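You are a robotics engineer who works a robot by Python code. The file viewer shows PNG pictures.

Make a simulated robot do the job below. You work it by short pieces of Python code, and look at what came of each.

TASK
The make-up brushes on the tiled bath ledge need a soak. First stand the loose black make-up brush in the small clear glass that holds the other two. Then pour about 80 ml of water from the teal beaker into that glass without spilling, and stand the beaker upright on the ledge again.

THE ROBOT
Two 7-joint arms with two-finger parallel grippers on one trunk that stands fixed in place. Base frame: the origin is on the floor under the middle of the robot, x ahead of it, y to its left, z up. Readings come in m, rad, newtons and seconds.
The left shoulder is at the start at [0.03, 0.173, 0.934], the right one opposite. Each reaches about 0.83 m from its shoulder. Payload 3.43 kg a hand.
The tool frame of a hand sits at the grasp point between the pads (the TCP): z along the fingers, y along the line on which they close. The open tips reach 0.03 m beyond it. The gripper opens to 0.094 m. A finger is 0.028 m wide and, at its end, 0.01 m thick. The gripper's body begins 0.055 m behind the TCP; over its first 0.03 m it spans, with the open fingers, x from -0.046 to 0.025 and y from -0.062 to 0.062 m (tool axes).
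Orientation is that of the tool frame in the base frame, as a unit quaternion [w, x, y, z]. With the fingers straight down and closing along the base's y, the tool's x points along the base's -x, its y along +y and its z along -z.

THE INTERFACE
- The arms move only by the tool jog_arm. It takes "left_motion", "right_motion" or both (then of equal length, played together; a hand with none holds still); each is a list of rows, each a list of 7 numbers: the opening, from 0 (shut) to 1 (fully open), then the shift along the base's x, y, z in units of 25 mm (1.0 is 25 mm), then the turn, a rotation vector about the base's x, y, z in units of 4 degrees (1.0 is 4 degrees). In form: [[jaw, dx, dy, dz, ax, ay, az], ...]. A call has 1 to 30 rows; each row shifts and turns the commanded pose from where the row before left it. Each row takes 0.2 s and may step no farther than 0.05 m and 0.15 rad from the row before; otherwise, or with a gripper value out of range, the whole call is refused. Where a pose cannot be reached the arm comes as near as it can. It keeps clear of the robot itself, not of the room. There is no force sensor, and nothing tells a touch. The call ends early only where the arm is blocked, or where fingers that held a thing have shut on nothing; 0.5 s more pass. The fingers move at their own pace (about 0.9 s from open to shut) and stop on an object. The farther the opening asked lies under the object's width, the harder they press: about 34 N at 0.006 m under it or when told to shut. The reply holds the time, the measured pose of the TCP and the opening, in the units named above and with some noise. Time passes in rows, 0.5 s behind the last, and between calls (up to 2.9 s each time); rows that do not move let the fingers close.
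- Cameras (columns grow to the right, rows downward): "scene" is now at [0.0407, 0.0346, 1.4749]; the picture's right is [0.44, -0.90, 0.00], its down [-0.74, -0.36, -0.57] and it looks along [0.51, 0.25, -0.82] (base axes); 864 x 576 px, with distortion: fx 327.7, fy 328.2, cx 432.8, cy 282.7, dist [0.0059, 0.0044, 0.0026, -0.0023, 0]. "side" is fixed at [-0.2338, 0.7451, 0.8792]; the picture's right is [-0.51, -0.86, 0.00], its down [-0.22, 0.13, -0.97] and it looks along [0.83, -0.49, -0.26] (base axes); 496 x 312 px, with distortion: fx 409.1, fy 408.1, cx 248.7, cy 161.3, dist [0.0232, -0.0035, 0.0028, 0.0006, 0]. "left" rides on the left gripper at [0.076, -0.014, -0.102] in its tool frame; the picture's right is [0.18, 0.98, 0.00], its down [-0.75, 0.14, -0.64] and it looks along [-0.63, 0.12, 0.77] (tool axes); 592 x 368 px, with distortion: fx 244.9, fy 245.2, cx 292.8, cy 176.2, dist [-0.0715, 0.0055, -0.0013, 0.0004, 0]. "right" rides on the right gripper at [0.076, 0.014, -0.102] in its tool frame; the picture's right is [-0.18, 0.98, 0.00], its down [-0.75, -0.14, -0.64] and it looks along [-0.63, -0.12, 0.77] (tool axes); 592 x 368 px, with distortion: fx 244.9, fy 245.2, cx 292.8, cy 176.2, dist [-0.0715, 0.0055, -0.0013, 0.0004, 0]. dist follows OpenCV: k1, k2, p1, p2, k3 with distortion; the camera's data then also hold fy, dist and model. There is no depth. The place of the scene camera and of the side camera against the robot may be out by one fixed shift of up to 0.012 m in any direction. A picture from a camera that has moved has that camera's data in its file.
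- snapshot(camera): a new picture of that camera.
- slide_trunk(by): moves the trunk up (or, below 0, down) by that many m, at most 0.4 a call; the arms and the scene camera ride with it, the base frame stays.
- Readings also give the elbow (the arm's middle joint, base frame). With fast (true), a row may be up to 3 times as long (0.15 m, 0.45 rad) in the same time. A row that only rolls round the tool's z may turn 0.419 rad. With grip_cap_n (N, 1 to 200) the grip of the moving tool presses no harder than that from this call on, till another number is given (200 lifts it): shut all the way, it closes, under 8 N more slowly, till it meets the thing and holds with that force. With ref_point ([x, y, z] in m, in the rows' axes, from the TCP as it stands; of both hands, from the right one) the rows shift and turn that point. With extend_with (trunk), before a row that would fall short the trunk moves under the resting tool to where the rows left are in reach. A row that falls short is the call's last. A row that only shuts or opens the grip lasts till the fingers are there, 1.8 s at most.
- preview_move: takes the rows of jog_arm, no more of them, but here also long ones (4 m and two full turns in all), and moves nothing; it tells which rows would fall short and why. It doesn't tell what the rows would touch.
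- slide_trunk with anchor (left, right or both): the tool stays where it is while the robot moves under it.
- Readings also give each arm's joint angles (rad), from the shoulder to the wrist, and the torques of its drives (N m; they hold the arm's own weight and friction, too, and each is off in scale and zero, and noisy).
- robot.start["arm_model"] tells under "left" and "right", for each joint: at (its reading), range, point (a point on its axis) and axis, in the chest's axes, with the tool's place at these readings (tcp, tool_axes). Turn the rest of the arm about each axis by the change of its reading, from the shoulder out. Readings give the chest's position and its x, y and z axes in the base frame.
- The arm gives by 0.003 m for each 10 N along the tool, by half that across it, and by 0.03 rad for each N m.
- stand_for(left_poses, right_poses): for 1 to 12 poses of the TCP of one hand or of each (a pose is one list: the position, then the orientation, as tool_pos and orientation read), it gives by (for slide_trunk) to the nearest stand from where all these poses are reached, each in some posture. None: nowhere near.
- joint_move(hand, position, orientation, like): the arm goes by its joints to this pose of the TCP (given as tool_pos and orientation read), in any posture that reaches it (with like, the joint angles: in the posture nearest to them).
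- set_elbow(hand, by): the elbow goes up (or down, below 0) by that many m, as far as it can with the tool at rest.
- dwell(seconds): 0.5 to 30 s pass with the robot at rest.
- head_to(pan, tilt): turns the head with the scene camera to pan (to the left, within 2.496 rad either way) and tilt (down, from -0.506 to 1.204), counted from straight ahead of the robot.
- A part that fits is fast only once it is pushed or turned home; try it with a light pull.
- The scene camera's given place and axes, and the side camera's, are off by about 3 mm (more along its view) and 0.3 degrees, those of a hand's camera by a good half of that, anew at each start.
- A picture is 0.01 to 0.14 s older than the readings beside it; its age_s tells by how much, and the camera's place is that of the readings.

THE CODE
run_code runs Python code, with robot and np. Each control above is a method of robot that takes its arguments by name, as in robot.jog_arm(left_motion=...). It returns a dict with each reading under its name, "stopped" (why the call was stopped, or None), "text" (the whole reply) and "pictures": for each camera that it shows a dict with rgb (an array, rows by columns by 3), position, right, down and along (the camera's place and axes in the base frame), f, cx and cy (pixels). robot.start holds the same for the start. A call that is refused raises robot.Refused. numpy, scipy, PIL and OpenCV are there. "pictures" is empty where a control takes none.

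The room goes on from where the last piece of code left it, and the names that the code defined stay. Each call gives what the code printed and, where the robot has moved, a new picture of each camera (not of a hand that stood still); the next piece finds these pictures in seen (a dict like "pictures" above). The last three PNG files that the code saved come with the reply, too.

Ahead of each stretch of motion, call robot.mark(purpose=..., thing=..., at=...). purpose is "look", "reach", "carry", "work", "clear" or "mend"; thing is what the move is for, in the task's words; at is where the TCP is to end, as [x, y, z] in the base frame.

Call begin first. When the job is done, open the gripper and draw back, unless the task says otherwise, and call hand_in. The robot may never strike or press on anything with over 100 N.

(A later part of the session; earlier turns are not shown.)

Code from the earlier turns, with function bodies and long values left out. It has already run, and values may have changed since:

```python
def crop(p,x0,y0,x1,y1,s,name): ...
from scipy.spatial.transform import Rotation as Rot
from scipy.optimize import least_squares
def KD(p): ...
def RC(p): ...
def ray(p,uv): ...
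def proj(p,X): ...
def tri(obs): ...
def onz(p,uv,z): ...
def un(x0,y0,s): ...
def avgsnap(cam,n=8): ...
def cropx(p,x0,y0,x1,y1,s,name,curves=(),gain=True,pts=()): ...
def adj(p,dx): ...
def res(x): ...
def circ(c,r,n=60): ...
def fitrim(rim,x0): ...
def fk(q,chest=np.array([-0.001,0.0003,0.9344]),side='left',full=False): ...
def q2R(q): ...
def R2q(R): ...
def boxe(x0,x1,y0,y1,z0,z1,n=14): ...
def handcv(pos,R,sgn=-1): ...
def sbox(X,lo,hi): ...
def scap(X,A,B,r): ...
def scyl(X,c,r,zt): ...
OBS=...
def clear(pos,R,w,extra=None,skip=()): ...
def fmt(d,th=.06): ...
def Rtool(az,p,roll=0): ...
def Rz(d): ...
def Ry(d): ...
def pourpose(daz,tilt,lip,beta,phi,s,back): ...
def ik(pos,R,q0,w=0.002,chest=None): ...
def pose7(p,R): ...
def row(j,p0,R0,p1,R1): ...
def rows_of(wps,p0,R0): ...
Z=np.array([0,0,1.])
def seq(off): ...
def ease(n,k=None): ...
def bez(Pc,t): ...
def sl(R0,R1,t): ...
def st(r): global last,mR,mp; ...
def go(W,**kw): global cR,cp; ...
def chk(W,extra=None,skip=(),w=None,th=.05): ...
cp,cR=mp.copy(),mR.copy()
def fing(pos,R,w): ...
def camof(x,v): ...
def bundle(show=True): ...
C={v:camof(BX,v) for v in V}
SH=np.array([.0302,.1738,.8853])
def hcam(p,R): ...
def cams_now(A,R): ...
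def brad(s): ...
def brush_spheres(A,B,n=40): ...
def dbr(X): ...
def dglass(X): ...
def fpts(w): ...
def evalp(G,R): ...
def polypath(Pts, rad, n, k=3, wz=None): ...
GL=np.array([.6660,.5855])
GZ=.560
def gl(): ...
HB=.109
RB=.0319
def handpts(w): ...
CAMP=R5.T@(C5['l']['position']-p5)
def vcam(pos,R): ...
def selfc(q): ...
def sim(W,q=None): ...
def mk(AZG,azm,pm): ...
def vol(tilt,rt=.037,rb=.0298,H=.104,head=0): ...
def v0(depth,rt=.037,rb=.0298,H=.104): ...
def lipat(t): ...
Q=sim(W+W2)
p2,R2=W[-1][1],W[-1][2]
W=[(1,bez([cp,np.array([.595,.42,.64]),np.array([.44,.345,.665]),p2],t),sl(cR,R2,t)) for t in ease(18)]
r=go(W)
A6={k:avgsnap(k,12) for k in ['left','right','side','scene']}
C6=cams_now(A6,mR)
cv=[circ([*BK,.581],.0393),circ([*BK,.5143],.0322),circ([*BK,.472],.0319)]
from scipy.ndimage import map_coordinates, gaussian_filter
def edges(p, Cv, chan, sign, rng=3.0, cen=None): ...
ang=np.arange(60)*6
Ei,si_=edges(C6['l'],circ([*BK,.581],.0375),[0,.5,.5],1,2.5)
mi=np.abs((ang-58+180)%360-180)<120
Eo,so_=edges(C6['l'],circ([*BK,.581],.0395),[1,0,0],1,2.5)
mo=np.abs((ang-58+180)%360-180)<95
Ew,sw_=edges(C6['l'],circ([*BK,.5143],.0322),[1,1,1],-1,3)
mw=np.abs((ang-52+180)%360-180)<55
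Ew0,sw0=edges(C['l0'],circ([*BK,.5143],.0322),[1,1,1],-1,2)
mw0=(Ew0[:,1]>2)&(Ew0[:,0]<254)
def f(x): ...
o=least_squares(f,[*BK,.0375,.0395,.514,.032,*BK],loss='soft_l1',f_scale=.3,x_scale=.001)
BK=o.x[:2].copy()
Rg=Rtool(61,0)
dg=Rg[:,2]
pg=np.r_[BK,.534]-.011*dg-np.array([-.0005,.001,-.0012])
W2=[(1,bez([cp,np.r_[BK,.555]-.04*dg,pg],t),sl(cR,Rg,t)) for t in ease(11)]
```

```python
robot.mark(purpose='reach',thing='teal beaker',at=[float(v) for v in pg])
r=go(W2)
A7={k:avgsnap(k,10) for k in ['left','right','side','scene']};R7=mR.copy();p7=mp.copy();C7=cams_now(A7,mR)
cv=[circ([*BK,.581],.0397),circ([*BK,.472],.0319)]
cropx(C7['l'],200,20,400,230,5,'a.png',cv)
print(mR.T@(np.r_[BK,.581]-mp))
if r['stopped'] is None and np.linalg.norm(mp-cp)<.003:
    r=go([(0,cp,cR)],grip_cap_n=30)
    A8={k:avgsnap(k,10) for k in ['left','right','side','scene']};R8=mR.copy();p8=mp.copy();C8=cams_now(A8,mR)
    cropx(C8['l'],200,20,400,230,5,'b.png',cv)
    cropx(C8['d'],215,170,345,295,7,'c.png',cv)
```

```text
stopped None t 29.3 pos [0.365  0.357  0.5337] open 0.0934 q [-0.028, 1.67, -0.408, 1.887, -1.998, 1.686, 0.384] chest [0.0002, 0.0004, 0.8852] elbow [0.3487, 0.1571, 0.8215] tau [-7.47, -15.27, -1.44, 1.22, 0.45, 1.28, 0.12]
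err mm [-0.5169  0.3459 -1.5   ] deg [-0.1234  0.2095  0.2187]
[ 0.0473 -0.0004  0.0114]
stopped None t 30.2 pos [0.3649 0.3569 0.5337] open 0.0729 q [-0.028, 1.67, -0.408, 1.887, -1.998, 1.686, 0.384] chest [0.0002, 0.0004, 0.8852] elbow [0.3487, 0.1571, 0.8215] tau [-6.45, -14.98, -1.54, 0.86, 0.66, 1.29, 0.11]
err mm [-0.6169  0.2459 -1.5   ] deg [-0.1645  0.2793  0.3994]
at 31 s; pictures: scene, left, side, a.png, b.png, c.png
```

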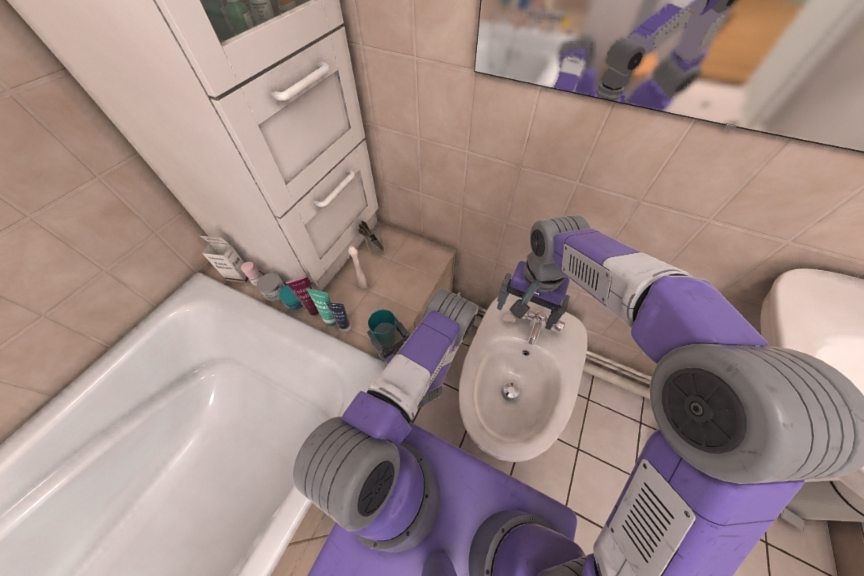

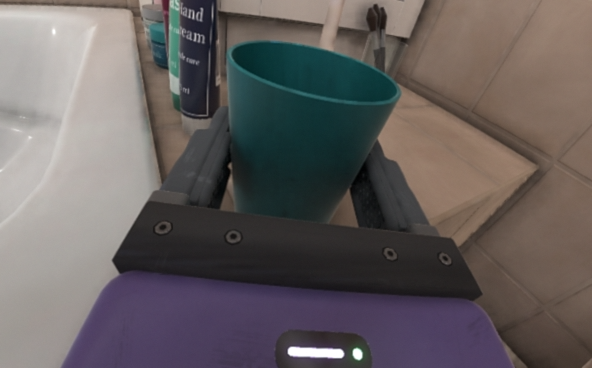

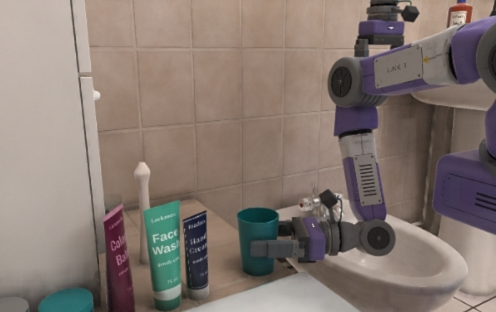

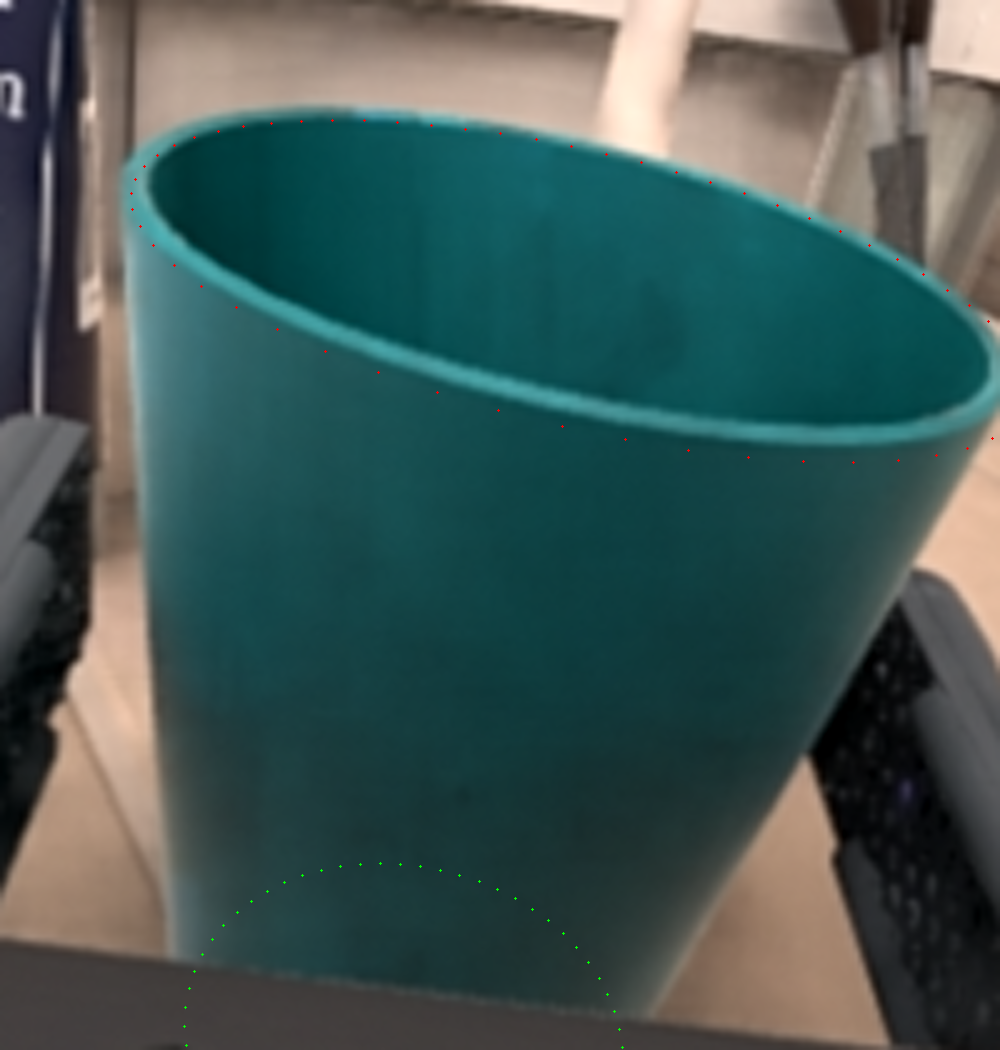

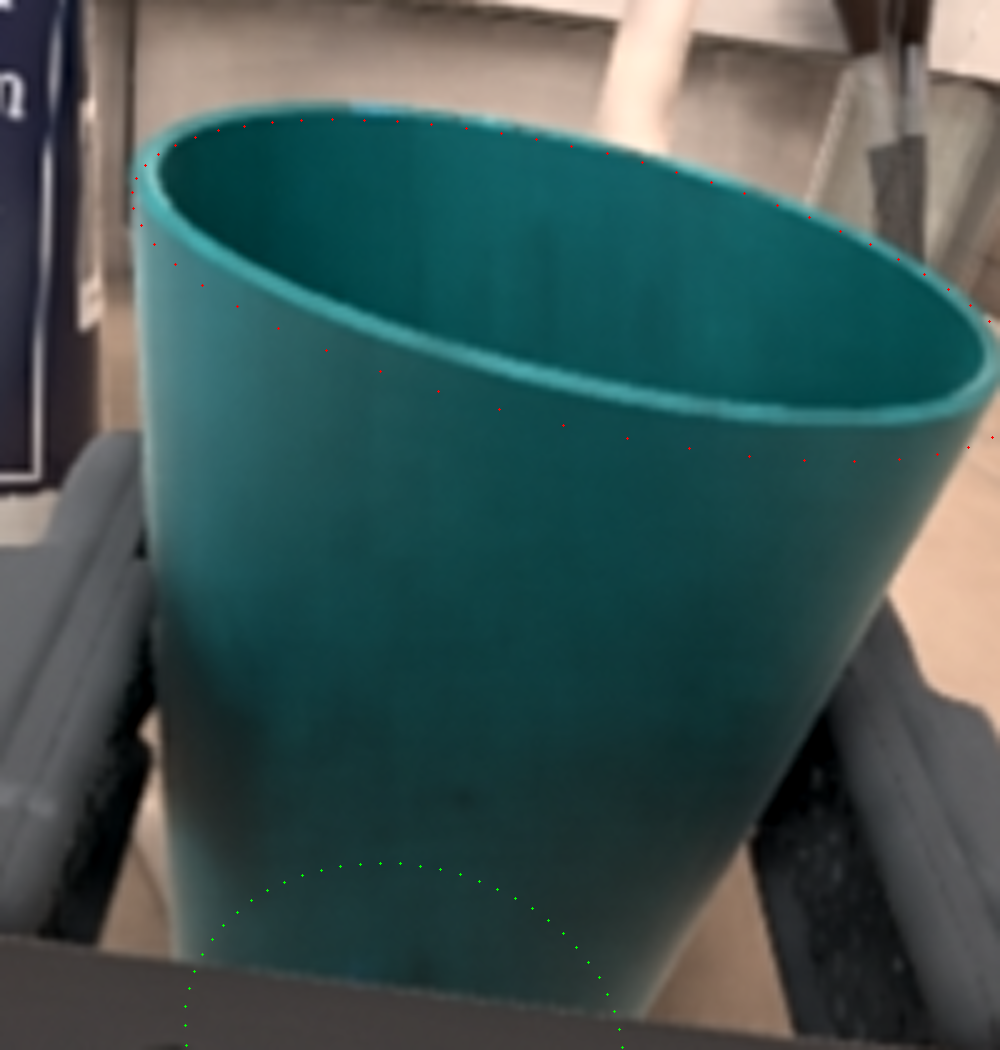

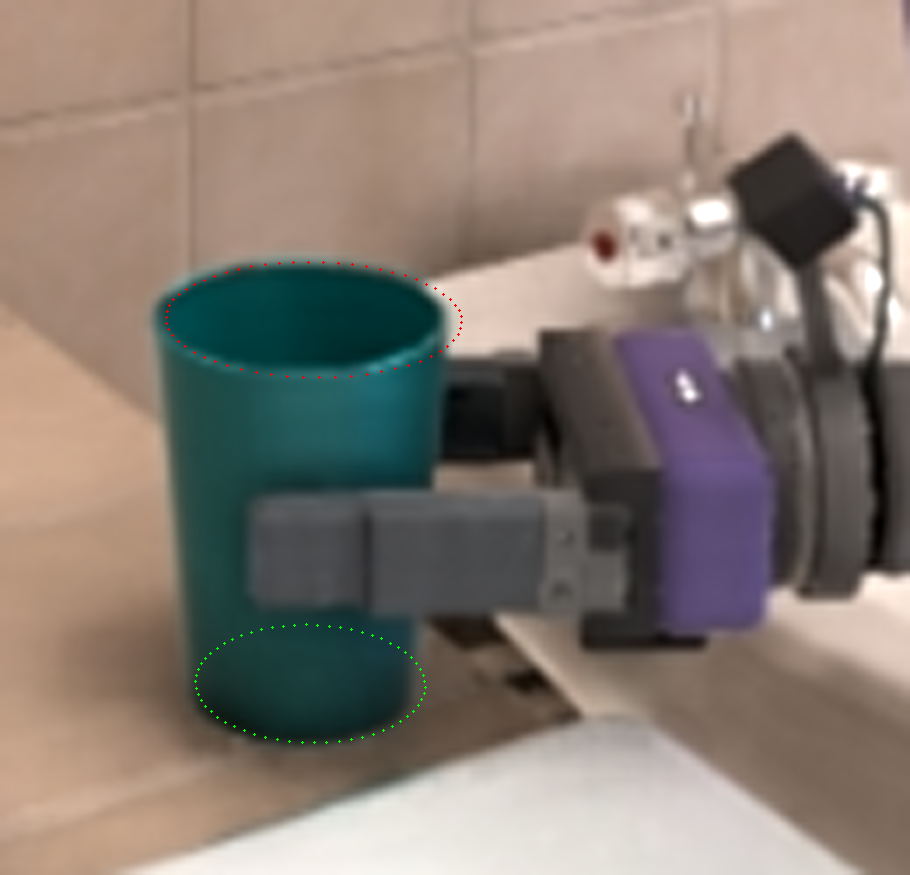

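```python
TC=vcam(np.zeros(3),np.eye(3))
B0=np.array([[0,0,1.],[0,-1,0],[1,0,0]])  # beaker axes in the tool frame (x forward, z up)
def bframe(x): return x[:3],Rot.from_rotvec([0,x[3],x[4]]).as_matrix()@B0
def silpts(x,ro,k,hs,sg):
    o_,Rb=bframe(x);c_=Rb.T@(CAMP-o_);D=np.hypot(*c_[:2]);a0=np.arctan2(c_[1],c_[0]);da=np.arccos((ro+k*c_[2])/D);a_=a0+sg*da
    rr=ro-k*hs;return np.c_[rr*np.cos(a_),rr*np.sin(a_),-hs]@Rb.T+o_
def search(im,uv,nn,rng,mode):
    s=np.linspace(-rng,rng,81);out=[];w=[]
    for u,n_ in zip(uv,nn):
        v=map_coordinates(im,[u[1]+s*n_[1],u[0]+s*n_[0]],order=3,mode='nearest',prefilter=False);gr=mode*np.gradient(v,s);i=gr.argmax();out.append(u+s[i]*n_);w.append(gr[i] if 0<i<80 and u[1]>3 else 0)
    return np.array(out),np.array(w)
def normals(uv,cen,closed):
    t=(np.roll(uv,-1,0)-np.roll(uv,1,0)) if closed else np.gradient(uv,axis=0);nn=np.c_[t[:,1],-t[:,0]];nn/=np.linalg.norm(nn,axis=1)[:,None]
    return nn*np.sign(((uv-cen)*nn).sum(1))[:,None]
def fitbeaker(rgb,x0,free=False,name=None):
    rgb=np.array(rgb,float);lum=rgb@[0,.5,.5];teal=(lum-rgb[...,0])
    hs=np.linspace(.004,.085,28);x=np.array(x0,float)
    def curves(x):
        o_,Rb=bframe(x);return [circ([0,0,0],x[5],72)@Rb.T+o_,silpts(x,.0397,x[6],hs,1),silpts(x,.0397,x[6],hs,-1)]
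    for rng in(5,3,2,1.5):
        cv=[proj(TC,c_) for c_ in curves(x)];obs=[]
        for i,uv in enumerate(cv):
            nn=normals(uv,cv[0].mean(0) if i==0 else (cv[1]+cv[2])/2,i==0)
            e,w=search(lum if i==0 else teal,uv,nn,rng,1 if i==0 else -1);obs.append((e,nn,w>2.5))
        def f(y):
            xx=np.r_[y,x[len(y):]];return np.concatenate([((proj(TC,c_)-e)*nn).sum(1)[m] for c_,(e,nn,m) in zip(curves(xx),obs)])
        o=least_squares(f,x[:7 if free else 5],loss='soft_l1',f_scale=.2,x_scale=.001);x[:len(o.x)]=o.x
    print('fit',x[:3],'deg',np.degrees(x[3:5]),x[5:],'res',np.median(np.abs(o.fun)).round(3),len(o.fun))
    if name: q=dict(TC);q['rgb']=rgb;cropx(q,200,0,420,230,4,name,curves(x))
    return x
x7=fitbeaker(A7['left']['rgb'],[.0488,-.0005,.012,0,0,.0377,.07],True,'a.png')
print('axis in base',R7@bframe(x7)[1][:,2],'rim centre',p7+R7@x7[:3])
x8=fitbeaker(A8['left']['rgb'],x7+[.0005,0,.001,0,0,0,0],False,'b.png')
print('axis in base',R8@bframe(x8)[1][:,2],'rim centre',p8+R8@x8[:3])
```

```text
fit [0.0468 0.     0.0122] deg [-0.2632  0.0912] [0.0375 0.0774] res 0.117 124
axis in base [0.0073 0.0054 1.    ] rim centre [0.3711 0.3678 0.5805]
fit [0.047  0.0003 0.0147] deg [-0.565   0.3164] [0.0375 0.0774] res 0.183 114
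axis in base [0.0144 0.0089 0.9999] rim centre [0.3725 0.3698 0.5806]
at 31 s; pictures: a.png, b.png
```

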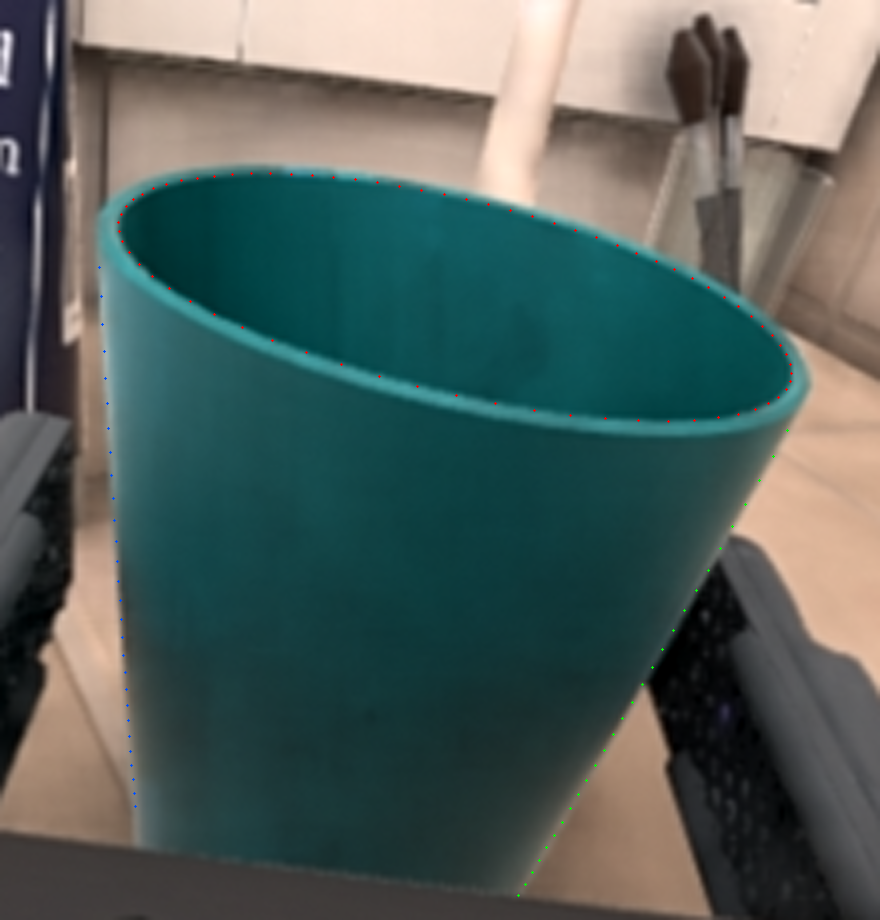

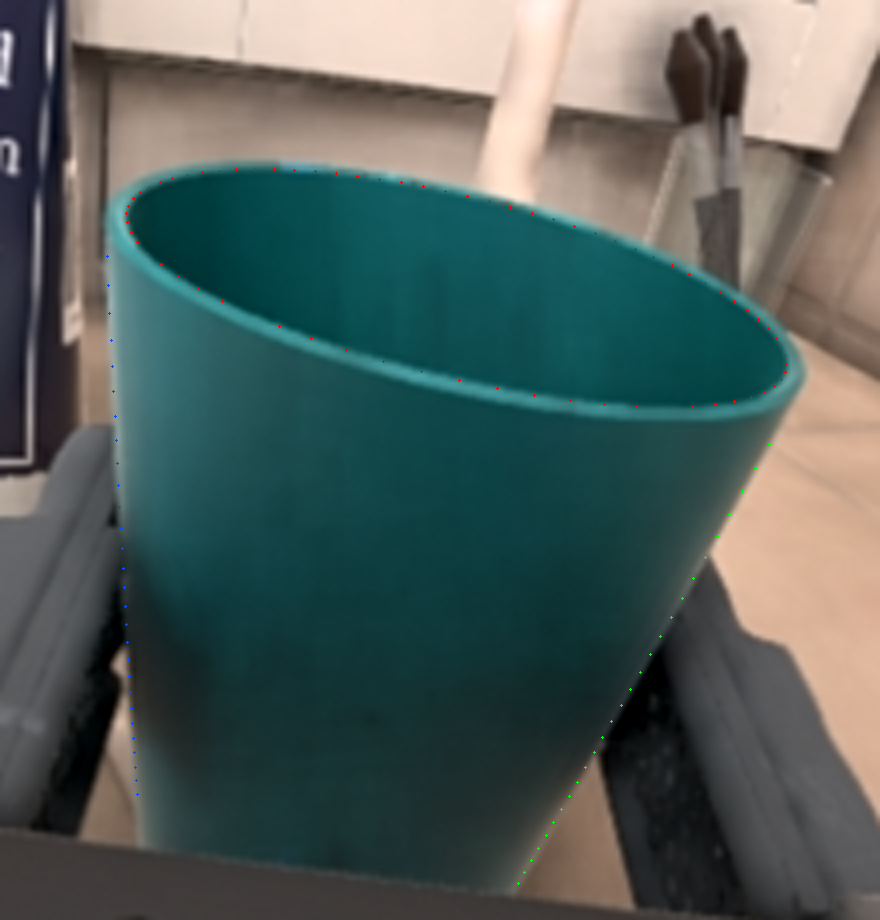

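```python
RT=.0397
BP=np.concatenate([circ([0,0,-h],RT-(RT-RB)*h/HB,72) for h in np.linspace(0,HB,45)])
DAZ=101;PHI=50;d=Rz(DAZ)[:,0]
def tool_for(tilt,lip,x,daz=DAZ):
    ot,Rbt=bframe(x);Rbt=Rbt@Rz(90-PHI)
    Rb=Rz(daz)@Ry(tilt);ob=lip-Rb@np.array([RT,0,0]);R=Rb@Rbt.T
    return ob-R@ot,R
def bstate(pos,R,x):
    ot,Rbt=bframe(x);ob=pos+R@ot;Rb=R@Rbt;u=Rb[:,2];tilt=np.degrees(np.arccos(np.clip(u[2],-1,1)))
    e=-Z+u*u[2];e/=np.linalg.norm(e)+1e-12;lip=ob+RT*e;X=BP@Rb.T+ob
    return dict(tilt=round(float(tilt),2),az=round(float(np.degrees(np.arctan2(u[1],u[0]))),1),lip=(lip-np.r_[GL,GZ]).round(4),**{k:round(float(OBS[k](X).min()),3) for k in['glass','br','pale','ledge','wall']})
xh=x8.copy();xh[3:5]-=x7[3:5]*.5
lip52=np.r_[GL,GZ+.022]-.017*d
pe,Re=tool_for(52,lip52,xh);print(pe)
n=30;E=ease(n,7)
Pc=[cp,cp+[0,0,.07],np.array([.50,.33,.58]),np.array([.62,.39,.585]),np.array([.655,.46,.59]),pe]
tt=np.linspace(0,1,200);DD=np.array([bez(Pc,t) for t in tt]);ss=np.r_[0,np.cumsum(np.linalg.norm(np.diff(DD,axis=0),axis=1))];print(ss[-1])
Er=np.r_[np.zeros(10),ease(20,6)]
W=[(0,bez(Pc,np.interp(e*ss[-1],ss,tt)),sl(cR,Re,u)) for e,u in zip(E,Er)]
for j,p_,R_ in W[::2]+W[-1:]: print(p_,bstate(p_,R_,xh),round(np.linalg.norm(p_-.205*R_[:,2]-SH),3))
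chk(W,w=.073,skip=('beaker',))
WP=[(0,)+tool_for(t,np.r_[GL,GZ+.015]-.013*d,xh) for t in(60,65,70,75,80,84)]
Q=sim(W[1::2]+WP);print(np.c_[Q,[selfc(x) for x in Q]].round(2))
print(robot.preview_move(left_motion=rows_of(W[1::2]+WP,cp,cR))['text'])
```

```text
[0.6731 0.5    0.5929]
0.38526365981562694
[0.3655 0.3567 0.5364] {'tilt': 0.51, 'az': 29.0, 'lip': array([-0.2583, -0.1969,  0.023 ]), 'glass': 0.29, 'br': 0.312, 'pale': 0.165, 'ledge': 0.002, 'wall': 0.38} 0.421
[0.367  0.3564 0.5458] {'tilt': 0.51, 'az': 29.0, 'lip': array([-0.2569, -0.1972,  0.0324]), 'glass': 0.29, 'br': 0.311, 'pale': 0.164, 'ledge': 0.011, 'wall': 0.379} 0.414
[0.3772 0.3551 0.5616] {'tilt': 0.51, 'az': 29.0, 'lip': array([-0.2466, -0.1985,  0.0482]), 'glass': 0.284, 'br': 0.305, 'pale': 0.159, 'ledge': 0.027, 'wall': 0.369} 0.408
[0.4026 0.3536 0.5745] {'tilt': 0.51, 'az': 29.0, 'lip': array([-0.2212, -0.1999,  0.061 ]), 'glass': 0.266, 'br': 0.29, 'pale': 0.146, 'ledge': 0.04, 'wall': 0.343} 0.414
[0.4354 0.3547 0.581 ] {'tilt': 0.51, 'az': 29.0, 'lip': array([-0.1884, -0.1988,  0.0676]), 'glass': 0.242, 'br': 0.268, 'pale': 0.131, 'ledge': 0.046, 'wall': 0.31} 0.431
[0.4685 0.3588 0.5839] {'tilt': 0.67, 'az': 55.0, 'lip': array([-0.1673, -0.1812,  0.0703]), 'glass': 0.217, 'br': 0.244, 'pale': 0.118, 'ledge': 0.049, 'wall': 0.277} 0.453
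[0.5012 0.3659 0.5853] {'tilt': 2.97, 'az': 92.1, 'lip': array([-0.1592, -0.1651,  0.0696]), 'glass': 0.191, 'br': 0.219, 'pale': 0.106, 'ledge': 0.049, 'wall': 0.245} 0.473
[0.5332 0.376  0.5859] {'tilt': 7.88, 'az': 98.0, 'lip': array([-0.1321, -0.1518,  0.0655]), 'glass': 0.164, 'br': 0.194, 'pale': 0.095, 'ledge': 0.046, 'wall': 0.214} 0.491
[0.5639 0.3893 0.5864] {'tilt': 14.97, 'az': 99.6, 'lip': array([-0.1035, -0.1343,  0.0587]), 'glass': 0.136, 'br': 0.166, 'pale': 0.087, 'ledge': 0.043, 'wall': 0.184} 0.507
[0.5929 0.406  0.587 ] {'tilt': 22.38, 'az': 100.3, 'lip': array([-0.0756, -0.1141,  0.0512]), 'glass': 0.107, 'br': 0.137, 'pale': 0.084, 'ledge': 0.041, 'wall': 0.156} 0.524
[0.6195 0.4262 0.588 ] {'tilt': 29.78, 'az': 100.6, 'lip': array([-0.0498, -0.0914,  0.0437]), 'glass': 0.077, 'br': 0.109, 'pale': 0.085, 'ledge': 0.04, 'wall': 0.129} 0.542
[0.6429 0.4502 0.5894] {'tilt': 37.19, 'az': 100.8, 'lip': array([-0.0269, -0.066 ,  0.0363]), 'glass': 0.049, 'br': 0.081, 'pale': 0.09, 'ledge': 0.042, 'wall': 0.104} 0.561
[0.6595 0.4735 0.591 ] {'tilt': 44.29, 'az': 100.9, 'lip': array([-0.0105, -0.0424,  0.0293]), 'glass': 0.027, 'br': 0.058, 'pale': 0.097, 'ledge': 0.044, 'wall': 0.086} 0.577
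[0.6686 0.4903 0.5922] {'tilt': 49.22, 'az': 101.0, 'lip': array([-0.0014, -0.026 ,  0.0246]), 'glass': 0.015, 'br': 0.043, 'pale': 0.103, 'ledge': 0.047, 'wall': 0.076} 0.588
[0.6726 0.499  0.5928] {'tilt': 51.69, 'az': 101.0, 'lip': array([ 0.0027, -0.0177,  0.0223]), 'glass': 0.009, 'br': 0.036, 'pale': 0.106, 'ledge': 0.048, 'wall': 0.072} 0.594
[0.6731 0.5    0.5929] {'tilt': 52.0, 'az': 101.0, 'lip': array([ 0.0032, -0.0167,  0.022 ]), 'glass': 0.009, 'br': 0.036, 'pale': 0.106, 'ledge': 0.049, 'wall': 0.071} 0.595
{'ledge': (0.024, 0), 'bath': (0.016, 0), 'glass': (0.014, 29), 'br': (0.049, 29)} wrist 0.595 max step 0.01674956730599243 0.06463223160927349
[[-0.04  1.66 -0.41  1.9  -2.    1.69  0.39  0.03]
 [-0.05  1.62 -0.41  1.94 -2.    1.69  0.38  0.02]
 [-0.08  1.56 -0.41  1.94 -2.    1.66  0.33  0.02]
 [-0.09  1.52 -0.41  1.89 -2.01  1.61  0.24  0.02]
 [-0.1   1.5  -0.42  1.8  -2.02  1.56  0.15  0.02]
 [-0.08  1.48 -0.43  1.7  -2.04  1.49  0.06  0.03]
 [-0.06  1.46 -0.42  1.6  -2.06  1.4   0.01  0.03]
 [-0.02  1.41 -0.41  1.52 -2.09  1.27 -0.03  0.05]
 [ 0.03  1.37 -0.38  1.43 -2.11  1.13 -0.05  0.07]
 [ 0.09  1.34 -0.35  1.33 -2.11  0.97 -0.09  0.09]
 [ 0.16  1.32 -0.32  1.21 -2.09  0.81 -0.14  0.11]
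 [ 0.24  1.31 -0.28  1.07 -2.03  0.65 -0.23  0.13]
 [ 0.31  1.31 -0.23  0.95 -1.92  0.52 -0.35  0.15]
 [ 0.36  1.32 -0.19  0.87 -1.82  0.46 -0.48  0.16]
 [ 0.37  1.32 -0.17  0.84 -1.78  0.44 -0.53  0.17]
 [ 0.45  1.28 -0.06  0.84 -1.64  0.36 -0.69  0.19]
 [ 0.5   1.26  0.04  0.84 -1.52  0.34 -0.84  0.2 ]
 [ 0.57  1.24  0.18  0.82 -1.4   0.35 -1.03  0.21]
 [ 0.64  1.24  0.33  0.8  -1.28  0.37 -1.22  0.22]
 [ 0.71  1.26  0.48  0.76 -1.18  0.42 -1.4   0.23]
 [ 0.75  1.28  0.59  0.71 -1.1   0.46 -1.53  0.23]]
every row is in reach
at 31 s; pictures: scene, side
```

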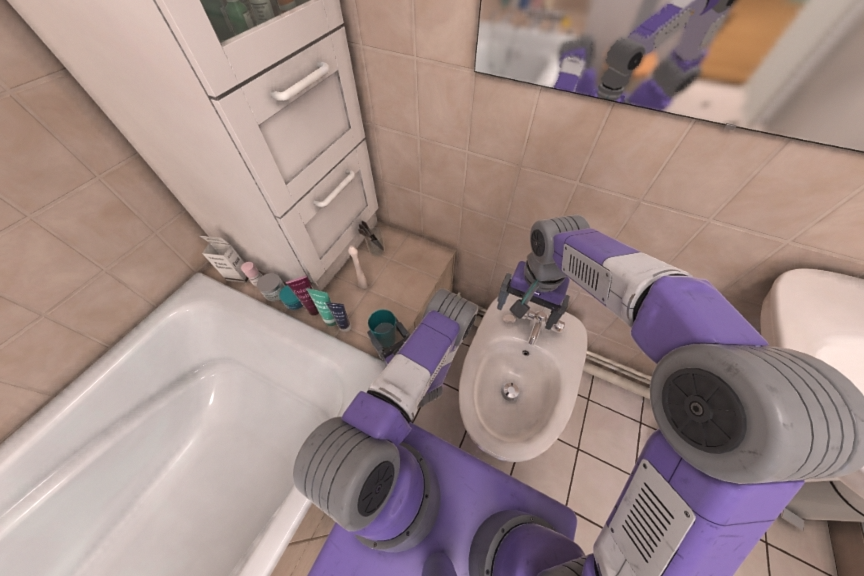

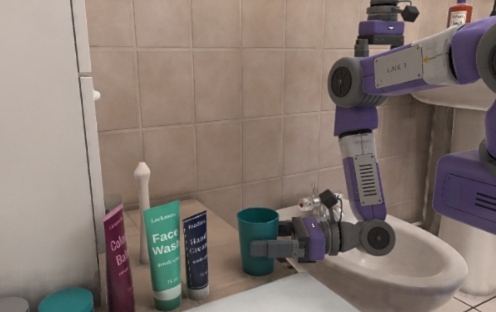

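```python
pgrasp,Rgrasp=cp.copy(),cR.copy()
OFF=np.array([-.0005,.0008,-.0014])
pe,Re=tool_for(48,np.r_[GL,GZ+.029]-.025*d,xh);pe=pe-OFF
Pc=[cp,cp+[0,0,.07],np.array([.50,.365,.58]),np.array([.615,.40,.585]),np.array([.655,.455,.59]),pe]
DD=np.array([bez(Pc,t) for t in tt]);ss=np.r_[0,np.cumsum(np.linalg.norm(np.diff(DD,axis=0),axis=1))]
W=[(0,bez(Pc,np.interp(e*ss[-1],ss,tt)),sl(cR,Re,u)) for e,u in zip(E,Er)]
bs=[bstate(p_,R_,xh) for j,p_,R_ in W];mn={k:min(b_[k] for b_ in bs) for k in['glass','pale','wall']};print(mn)
chk(W,w=.073,skip=('beaker',));pv=robot.preview_move(left_motion=rows_of(W,cp,cR))['text'];print(pv)
assert pv.startswith('every') and mn['glass']>.01 and mn['pale']>.05
robot.mark(purpose='carry',thing='teal beaker',at=[float(v) for v in pe])
r=go(W)
def look(xprev):
    A={k:avgsnap(k,10) for k in ['left','right','side','scene']};Cn=cams_now(A,mR)
    x=fitbeaker(A['left']['rgb'],xprev);xc=x.copy();xc[3:5]-=x7[3:5]*.5;b_=bstate(mp,mR,xc);print(b_)
    ot,Rbt=bframe(x);rimc=(circ([0,0,0],.0375)@Rbt.T+ot)@mR.T+mp;lip=b_['lip']+np.r_[GL,GZ]
    cv=gl()+[rimc,np.linspace(lip,[*lip[:2],.478],20)]
    cropx(Cn['l'],130,0,420,160,4,'a.png',cv)
    cropx(Cn['d'],90,130,210,240,8,'b.png',cv)
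    cropx(Cn['r'],502,90,592,170,10,'c.png',cv)
    return A,Cn,x,xc
A9,C9,x9,xh=look(x8)
```

```text
{'glass': 0.019, 'pale': 0.075, 'wall': 0.07}
{'ledge': (0.024, 0), 'bath': (0.016, 0), 'glass': (0.022, 29)} wrist 0.594 max step 0.01619544843378223 0.059645829583738055
every row is in reach
stopped None t 36.8 pos [0.6741 0.4918 0.5943] open 0.0728 q [0.321, 1.335, -0.239, 0.864, -1.81, 0.482, -0.469] chest [0.0003, 0.0004, 0.8839] elbow [0.3309, 0.2908, 0.8834] tau [-9.99, -25.48, 0.64, -9.24, -0.64, 0.44, 0.05]
err mm [-1.1687  0.9986 -2.2282] deg [0.2278 0.2573 0.1039]
fit [0.0469 0.0003 0.0147] deg [-0.6895  0.3448] [0.0375 0.0774] res 0.147 101
{'tilt': 47.81, 'az': 100.8, 'lip': array([ 0.0042, -0.0244,  0.0284]), 'glass': 0.017, 'br': 0.045, 'pale': 0.108, 'ledge': 0.048, 'wall': 0.071}
at 37 s; pictures: scene, left, side, a.png, b.png, c.png
```

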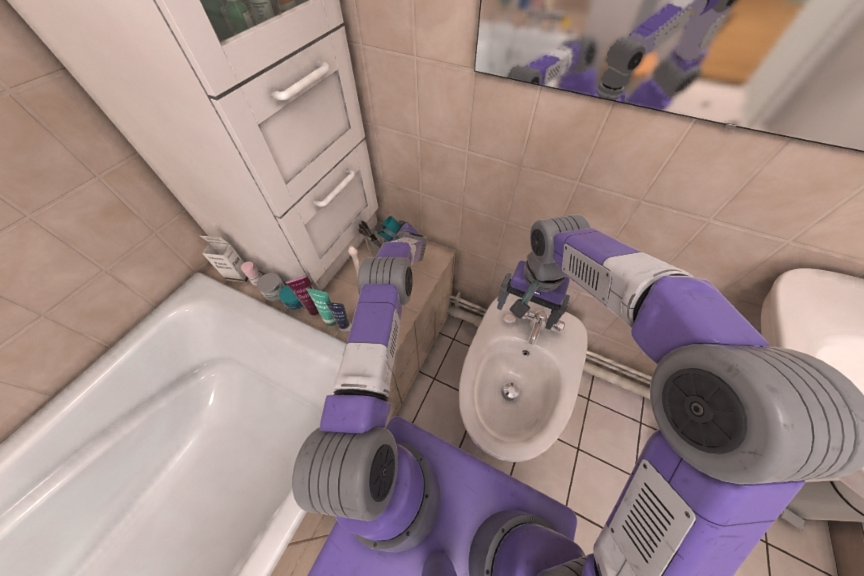

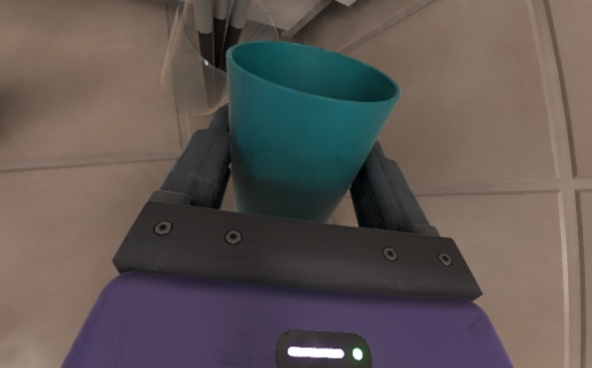

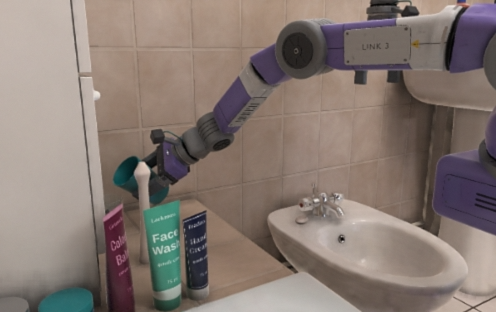

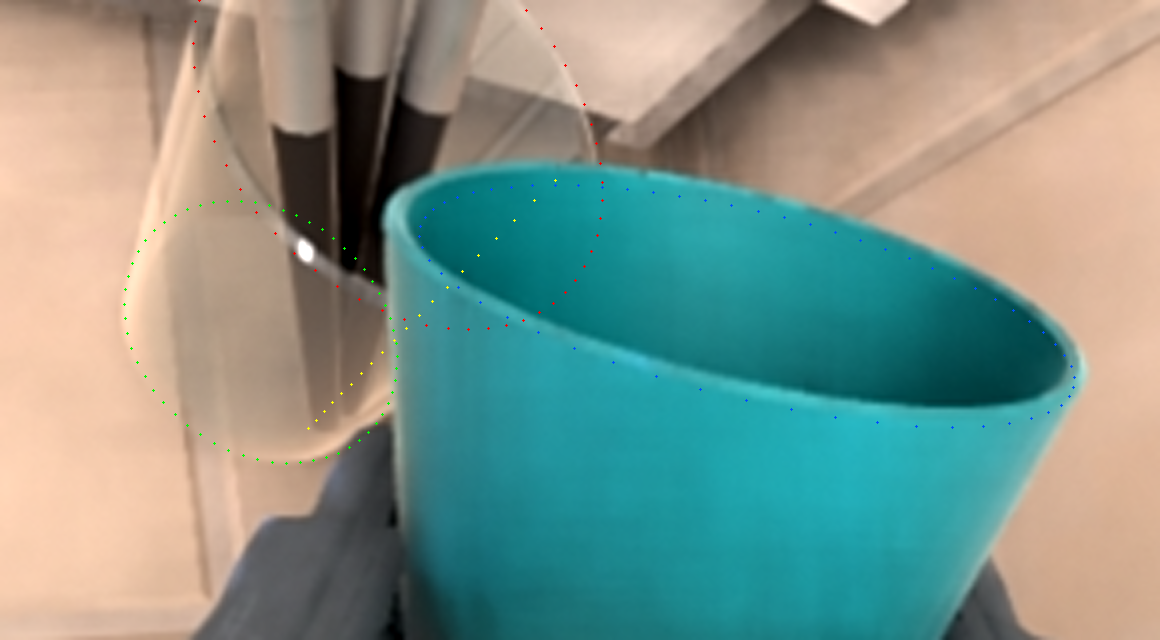

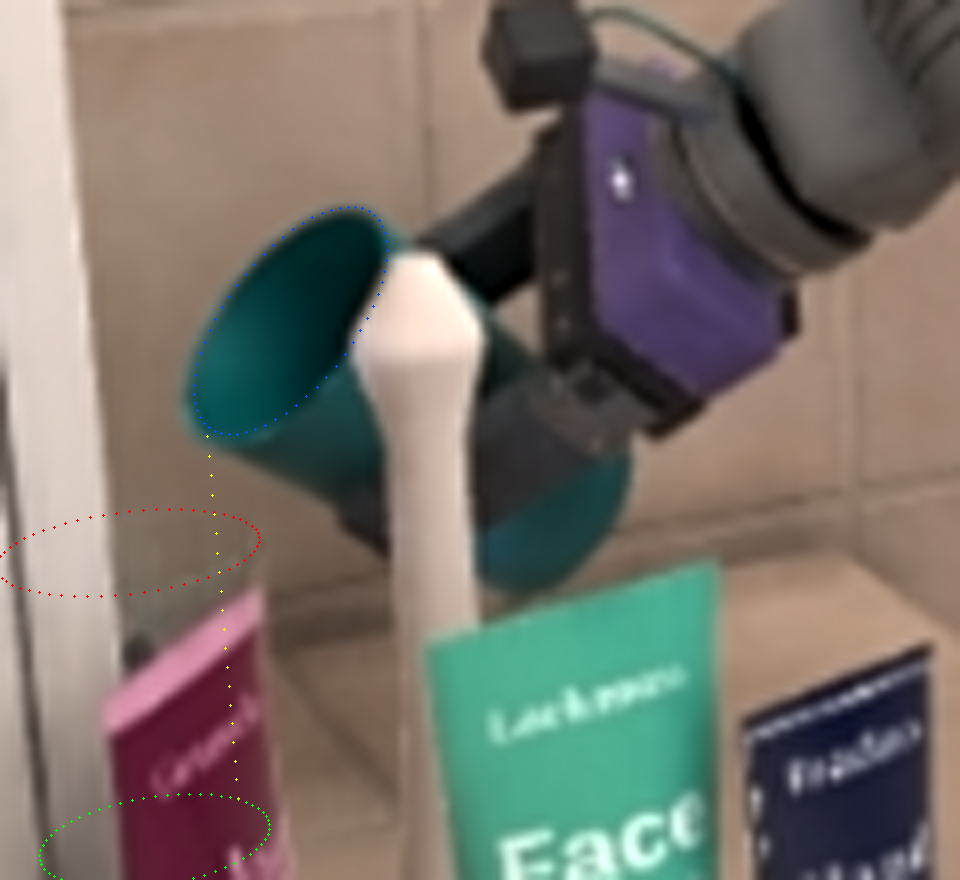

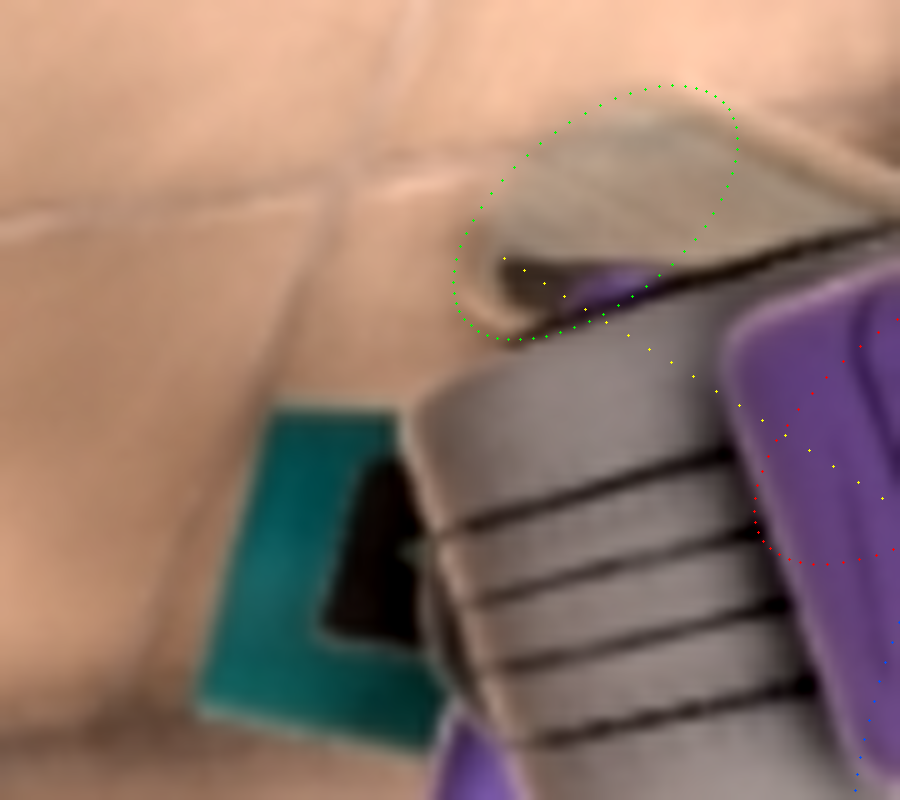

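```python
tcam=C9['l']['position']-mR@CAMP;print('camera-derived TCP - commanded',(tcam-cp)*1000)
OFF=((tcam-cp)+(mp-cp))/2
G_=dict(rt=.0375,rb=.030,H=.105);V0=v0(.0685,**G_);print(V0,[(t,round(V0-vol(t,**G_),1)) for t in range(62,82,1)])
def lipat(t): return np.r_[GL,GZ+np.interp(t,[48,58,65,80],[.029,.019,.016,.0135])]-np.interp(t,[48,58,80],[.025,.0145,.0145])*d
def ppose(t):
    p_,R_=tool_for(t,lipat(t),xh);return (0,p_-OFF,R_)
stp=np.array([.6,1.4,1.9,2,2,1.8,1.5,1.2,1,.8,.7,.7,.7,.7,.7,.7,.7,.7,.7,.7,.7,.6,.4]);T=48+np.cumsum(stp)*23/stp.sum()
W=[ppose(t) for t in T]
bs=[bstate(p_+OFF,R_,xh) for j,p_,R_ in W];mn={k:min(b_[k] for b_ in bs) for k in['glass','br','wall']};print(mn)
chk(W,w=.073,skip=('beaker',));pv=robot.preview_move(left_motion=rows_of(W,cp,cR))['text'];print(pv)
assert pv.startswith('every') and mn['glass']>.006 and np.linalg.norm(OFF)<.005
robot.mark(purpose='work',thing='pour water from the teal beaker into the small clear glass',at=[float(v) for v in W[-1][1]])
r=go(W)
F1=r['pictures'].get('left') or robot.snapshot(camera='left')['pictures']['left']
A10,C10,x10,xh=look(x9)
```

```text
camera-derived TCP - commanded [-2.4877  2.8267 -2.4606]
112.42981187233606 [(62, -10.2), (63, -2.9), (64, 4.3), (65, 11.3), (66, 18.3), (67, 25.1), (68, 31.7), (69, 38.2), (70, 44.6), (71, 50.7), (72, 56.7), (73, 62.5), (74, 68.1), (75, 73.4), (76, 78.6), (77, 83.5), (78, 88.1), (79, 92.5), (80, 96.6), (81, 100.4)]
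{'glass': 0.008, 'br': 0.03, 'wall': 0.07}
{'glass': (0.015, 5)} wrist 0.597 max step 0.0026368257883330488 0.035059015542244304
every row is in reach
stopped None t 41.7 pos [0.6705 0.5094 0.6081] open 0.0728 q [0.559, 1.229, 0.148, 0.829, -1.323, 0.332, -1.073] chest [0.0001, 0.0005, 0.8839] elbow [0.3015, 0.3532, 0.8996] tau [-9.37, -25.58, 3.01, -8.16, -0.4, -1.06, 0.08]
err mm [-2.6766  1.5791 -1.7253] deg [ 0.1111  0.2147 -0.425 ]
fit [0.0475 0.0003 0.0143] deg [-0.0198  0.202 ] [0.0375 0.0774] res 0.351 104
{'tilt': 70.43, 'az': 101.1, 'lip': array([ 0.0019, -0.0138,  0.0163]), 'glass': 0.011, 'br': 0.03, 'pale': 0.103, 'ledge': 0.075, 'wall': 0.071}
at 42 s; pictures: scene, left, side, a.png, b.png, c.png
```

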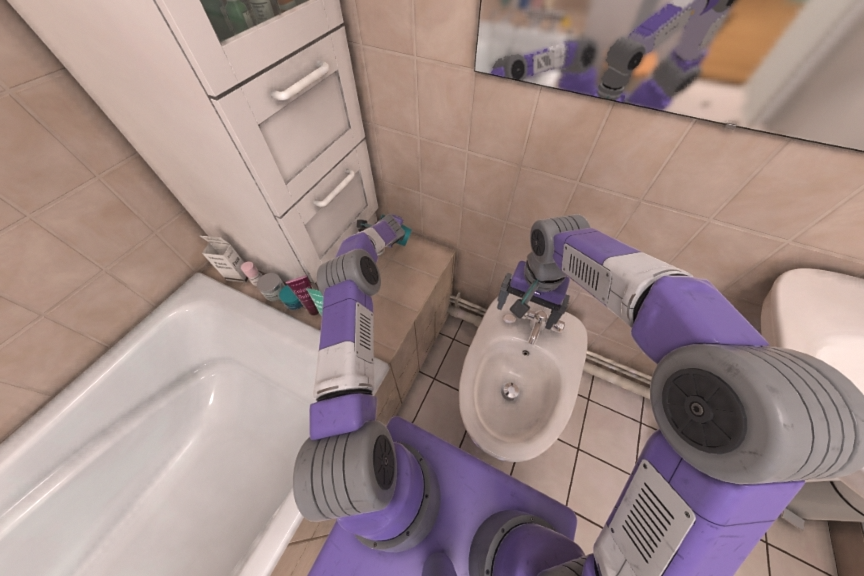

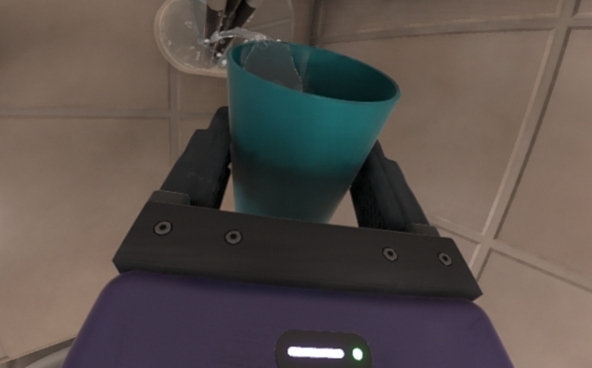

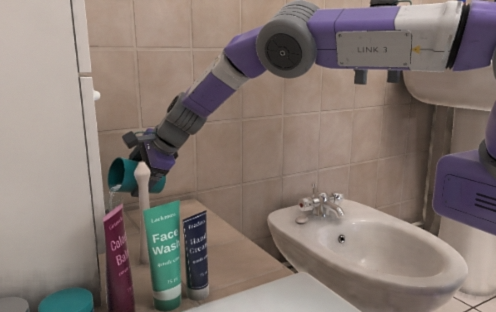

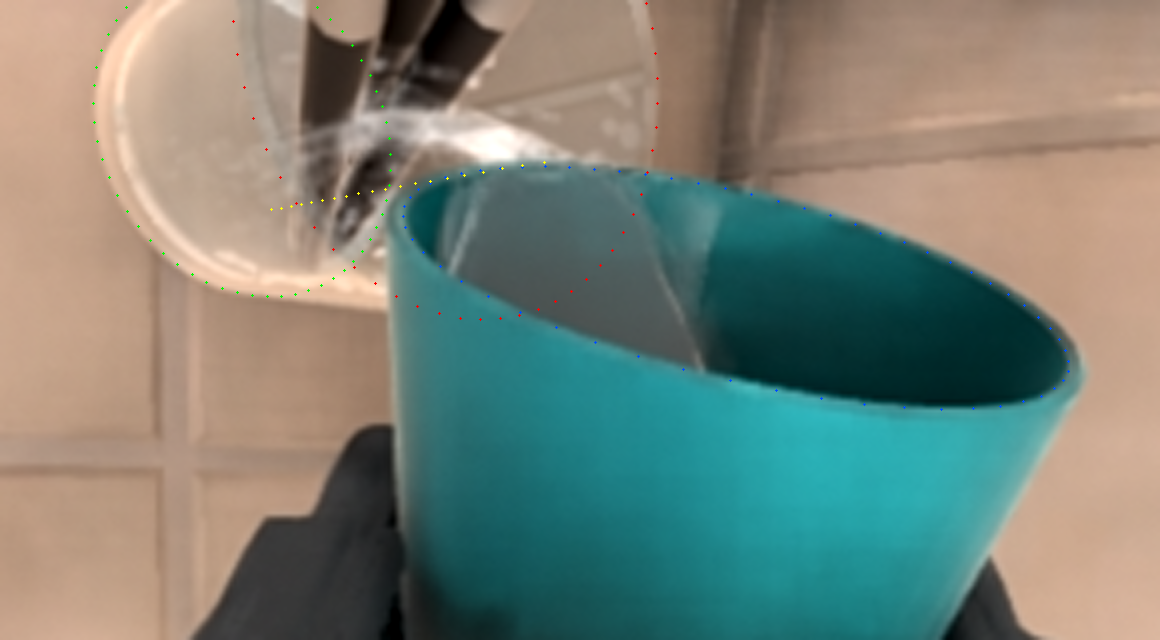

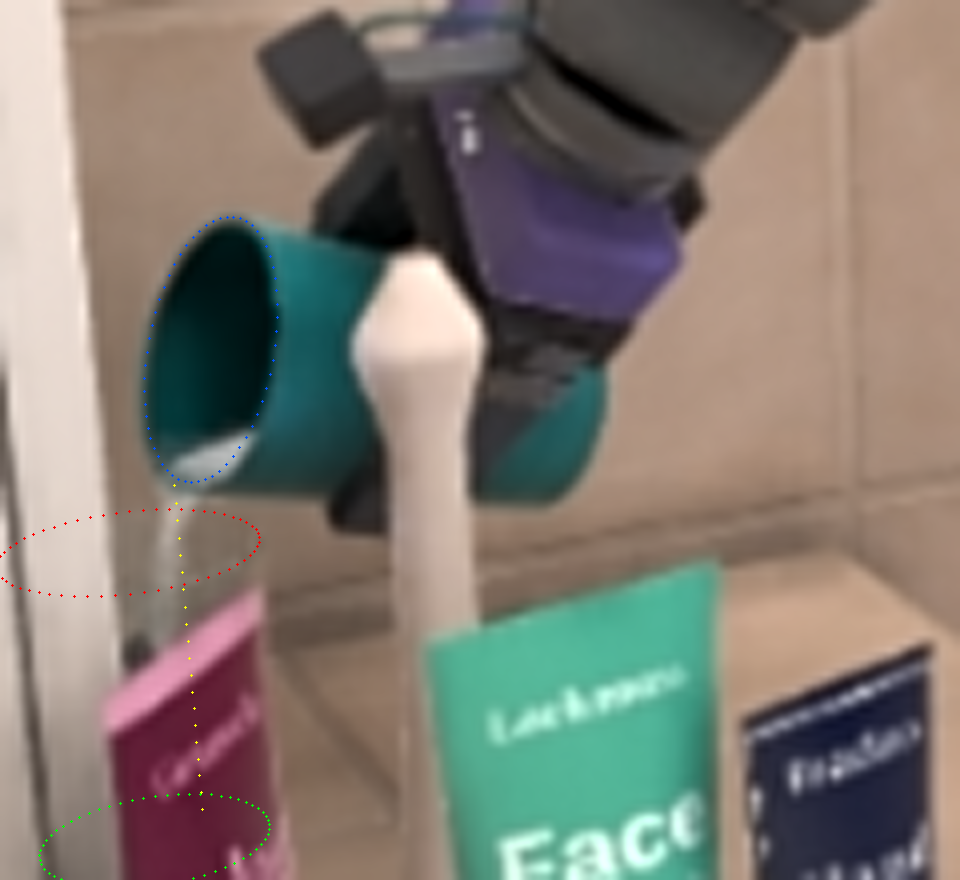

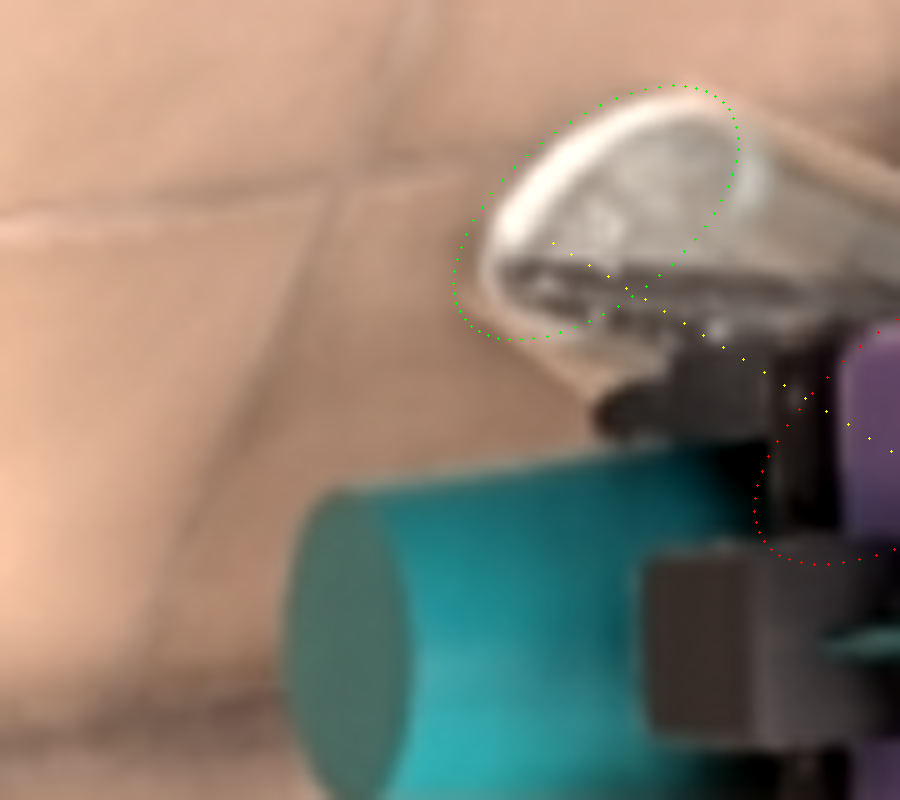

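```python
xh=x9.copy();xh[3:5]-=x7[3:5]*.5
print(bstate(mp,mR,xh))
A11={k:avgsnap(k,8) for k in ['left','right','side','scene']};C11=cams_now(A11,mR)
def rin(z): return .0278+(.0322-.0278)*(z-.478)/(.56-.478)
lv=[circ([*GL,z],rin(z),50) for z in(.478,.488,.498,.508)]
cropx(C11['l'],140,0,330,110,6,'a.png',lv)
cropx(C11['l'],140,0,330,110,6,'b.png')
cropx(C11['r'],537,90,592,140,18,'c.png',lv)
```

```text
{'tilt': 70.85, 'az': 100.5, 'lip': array([ 0.0024, -0.0145,  0.0157]), 'glass': 0.01, 'br': 0.03, 'pale': 0.103, 'ledge': 0.075, 'wall': 0.072}
at 46 s; pictures: a.png, b.png, c.png
```

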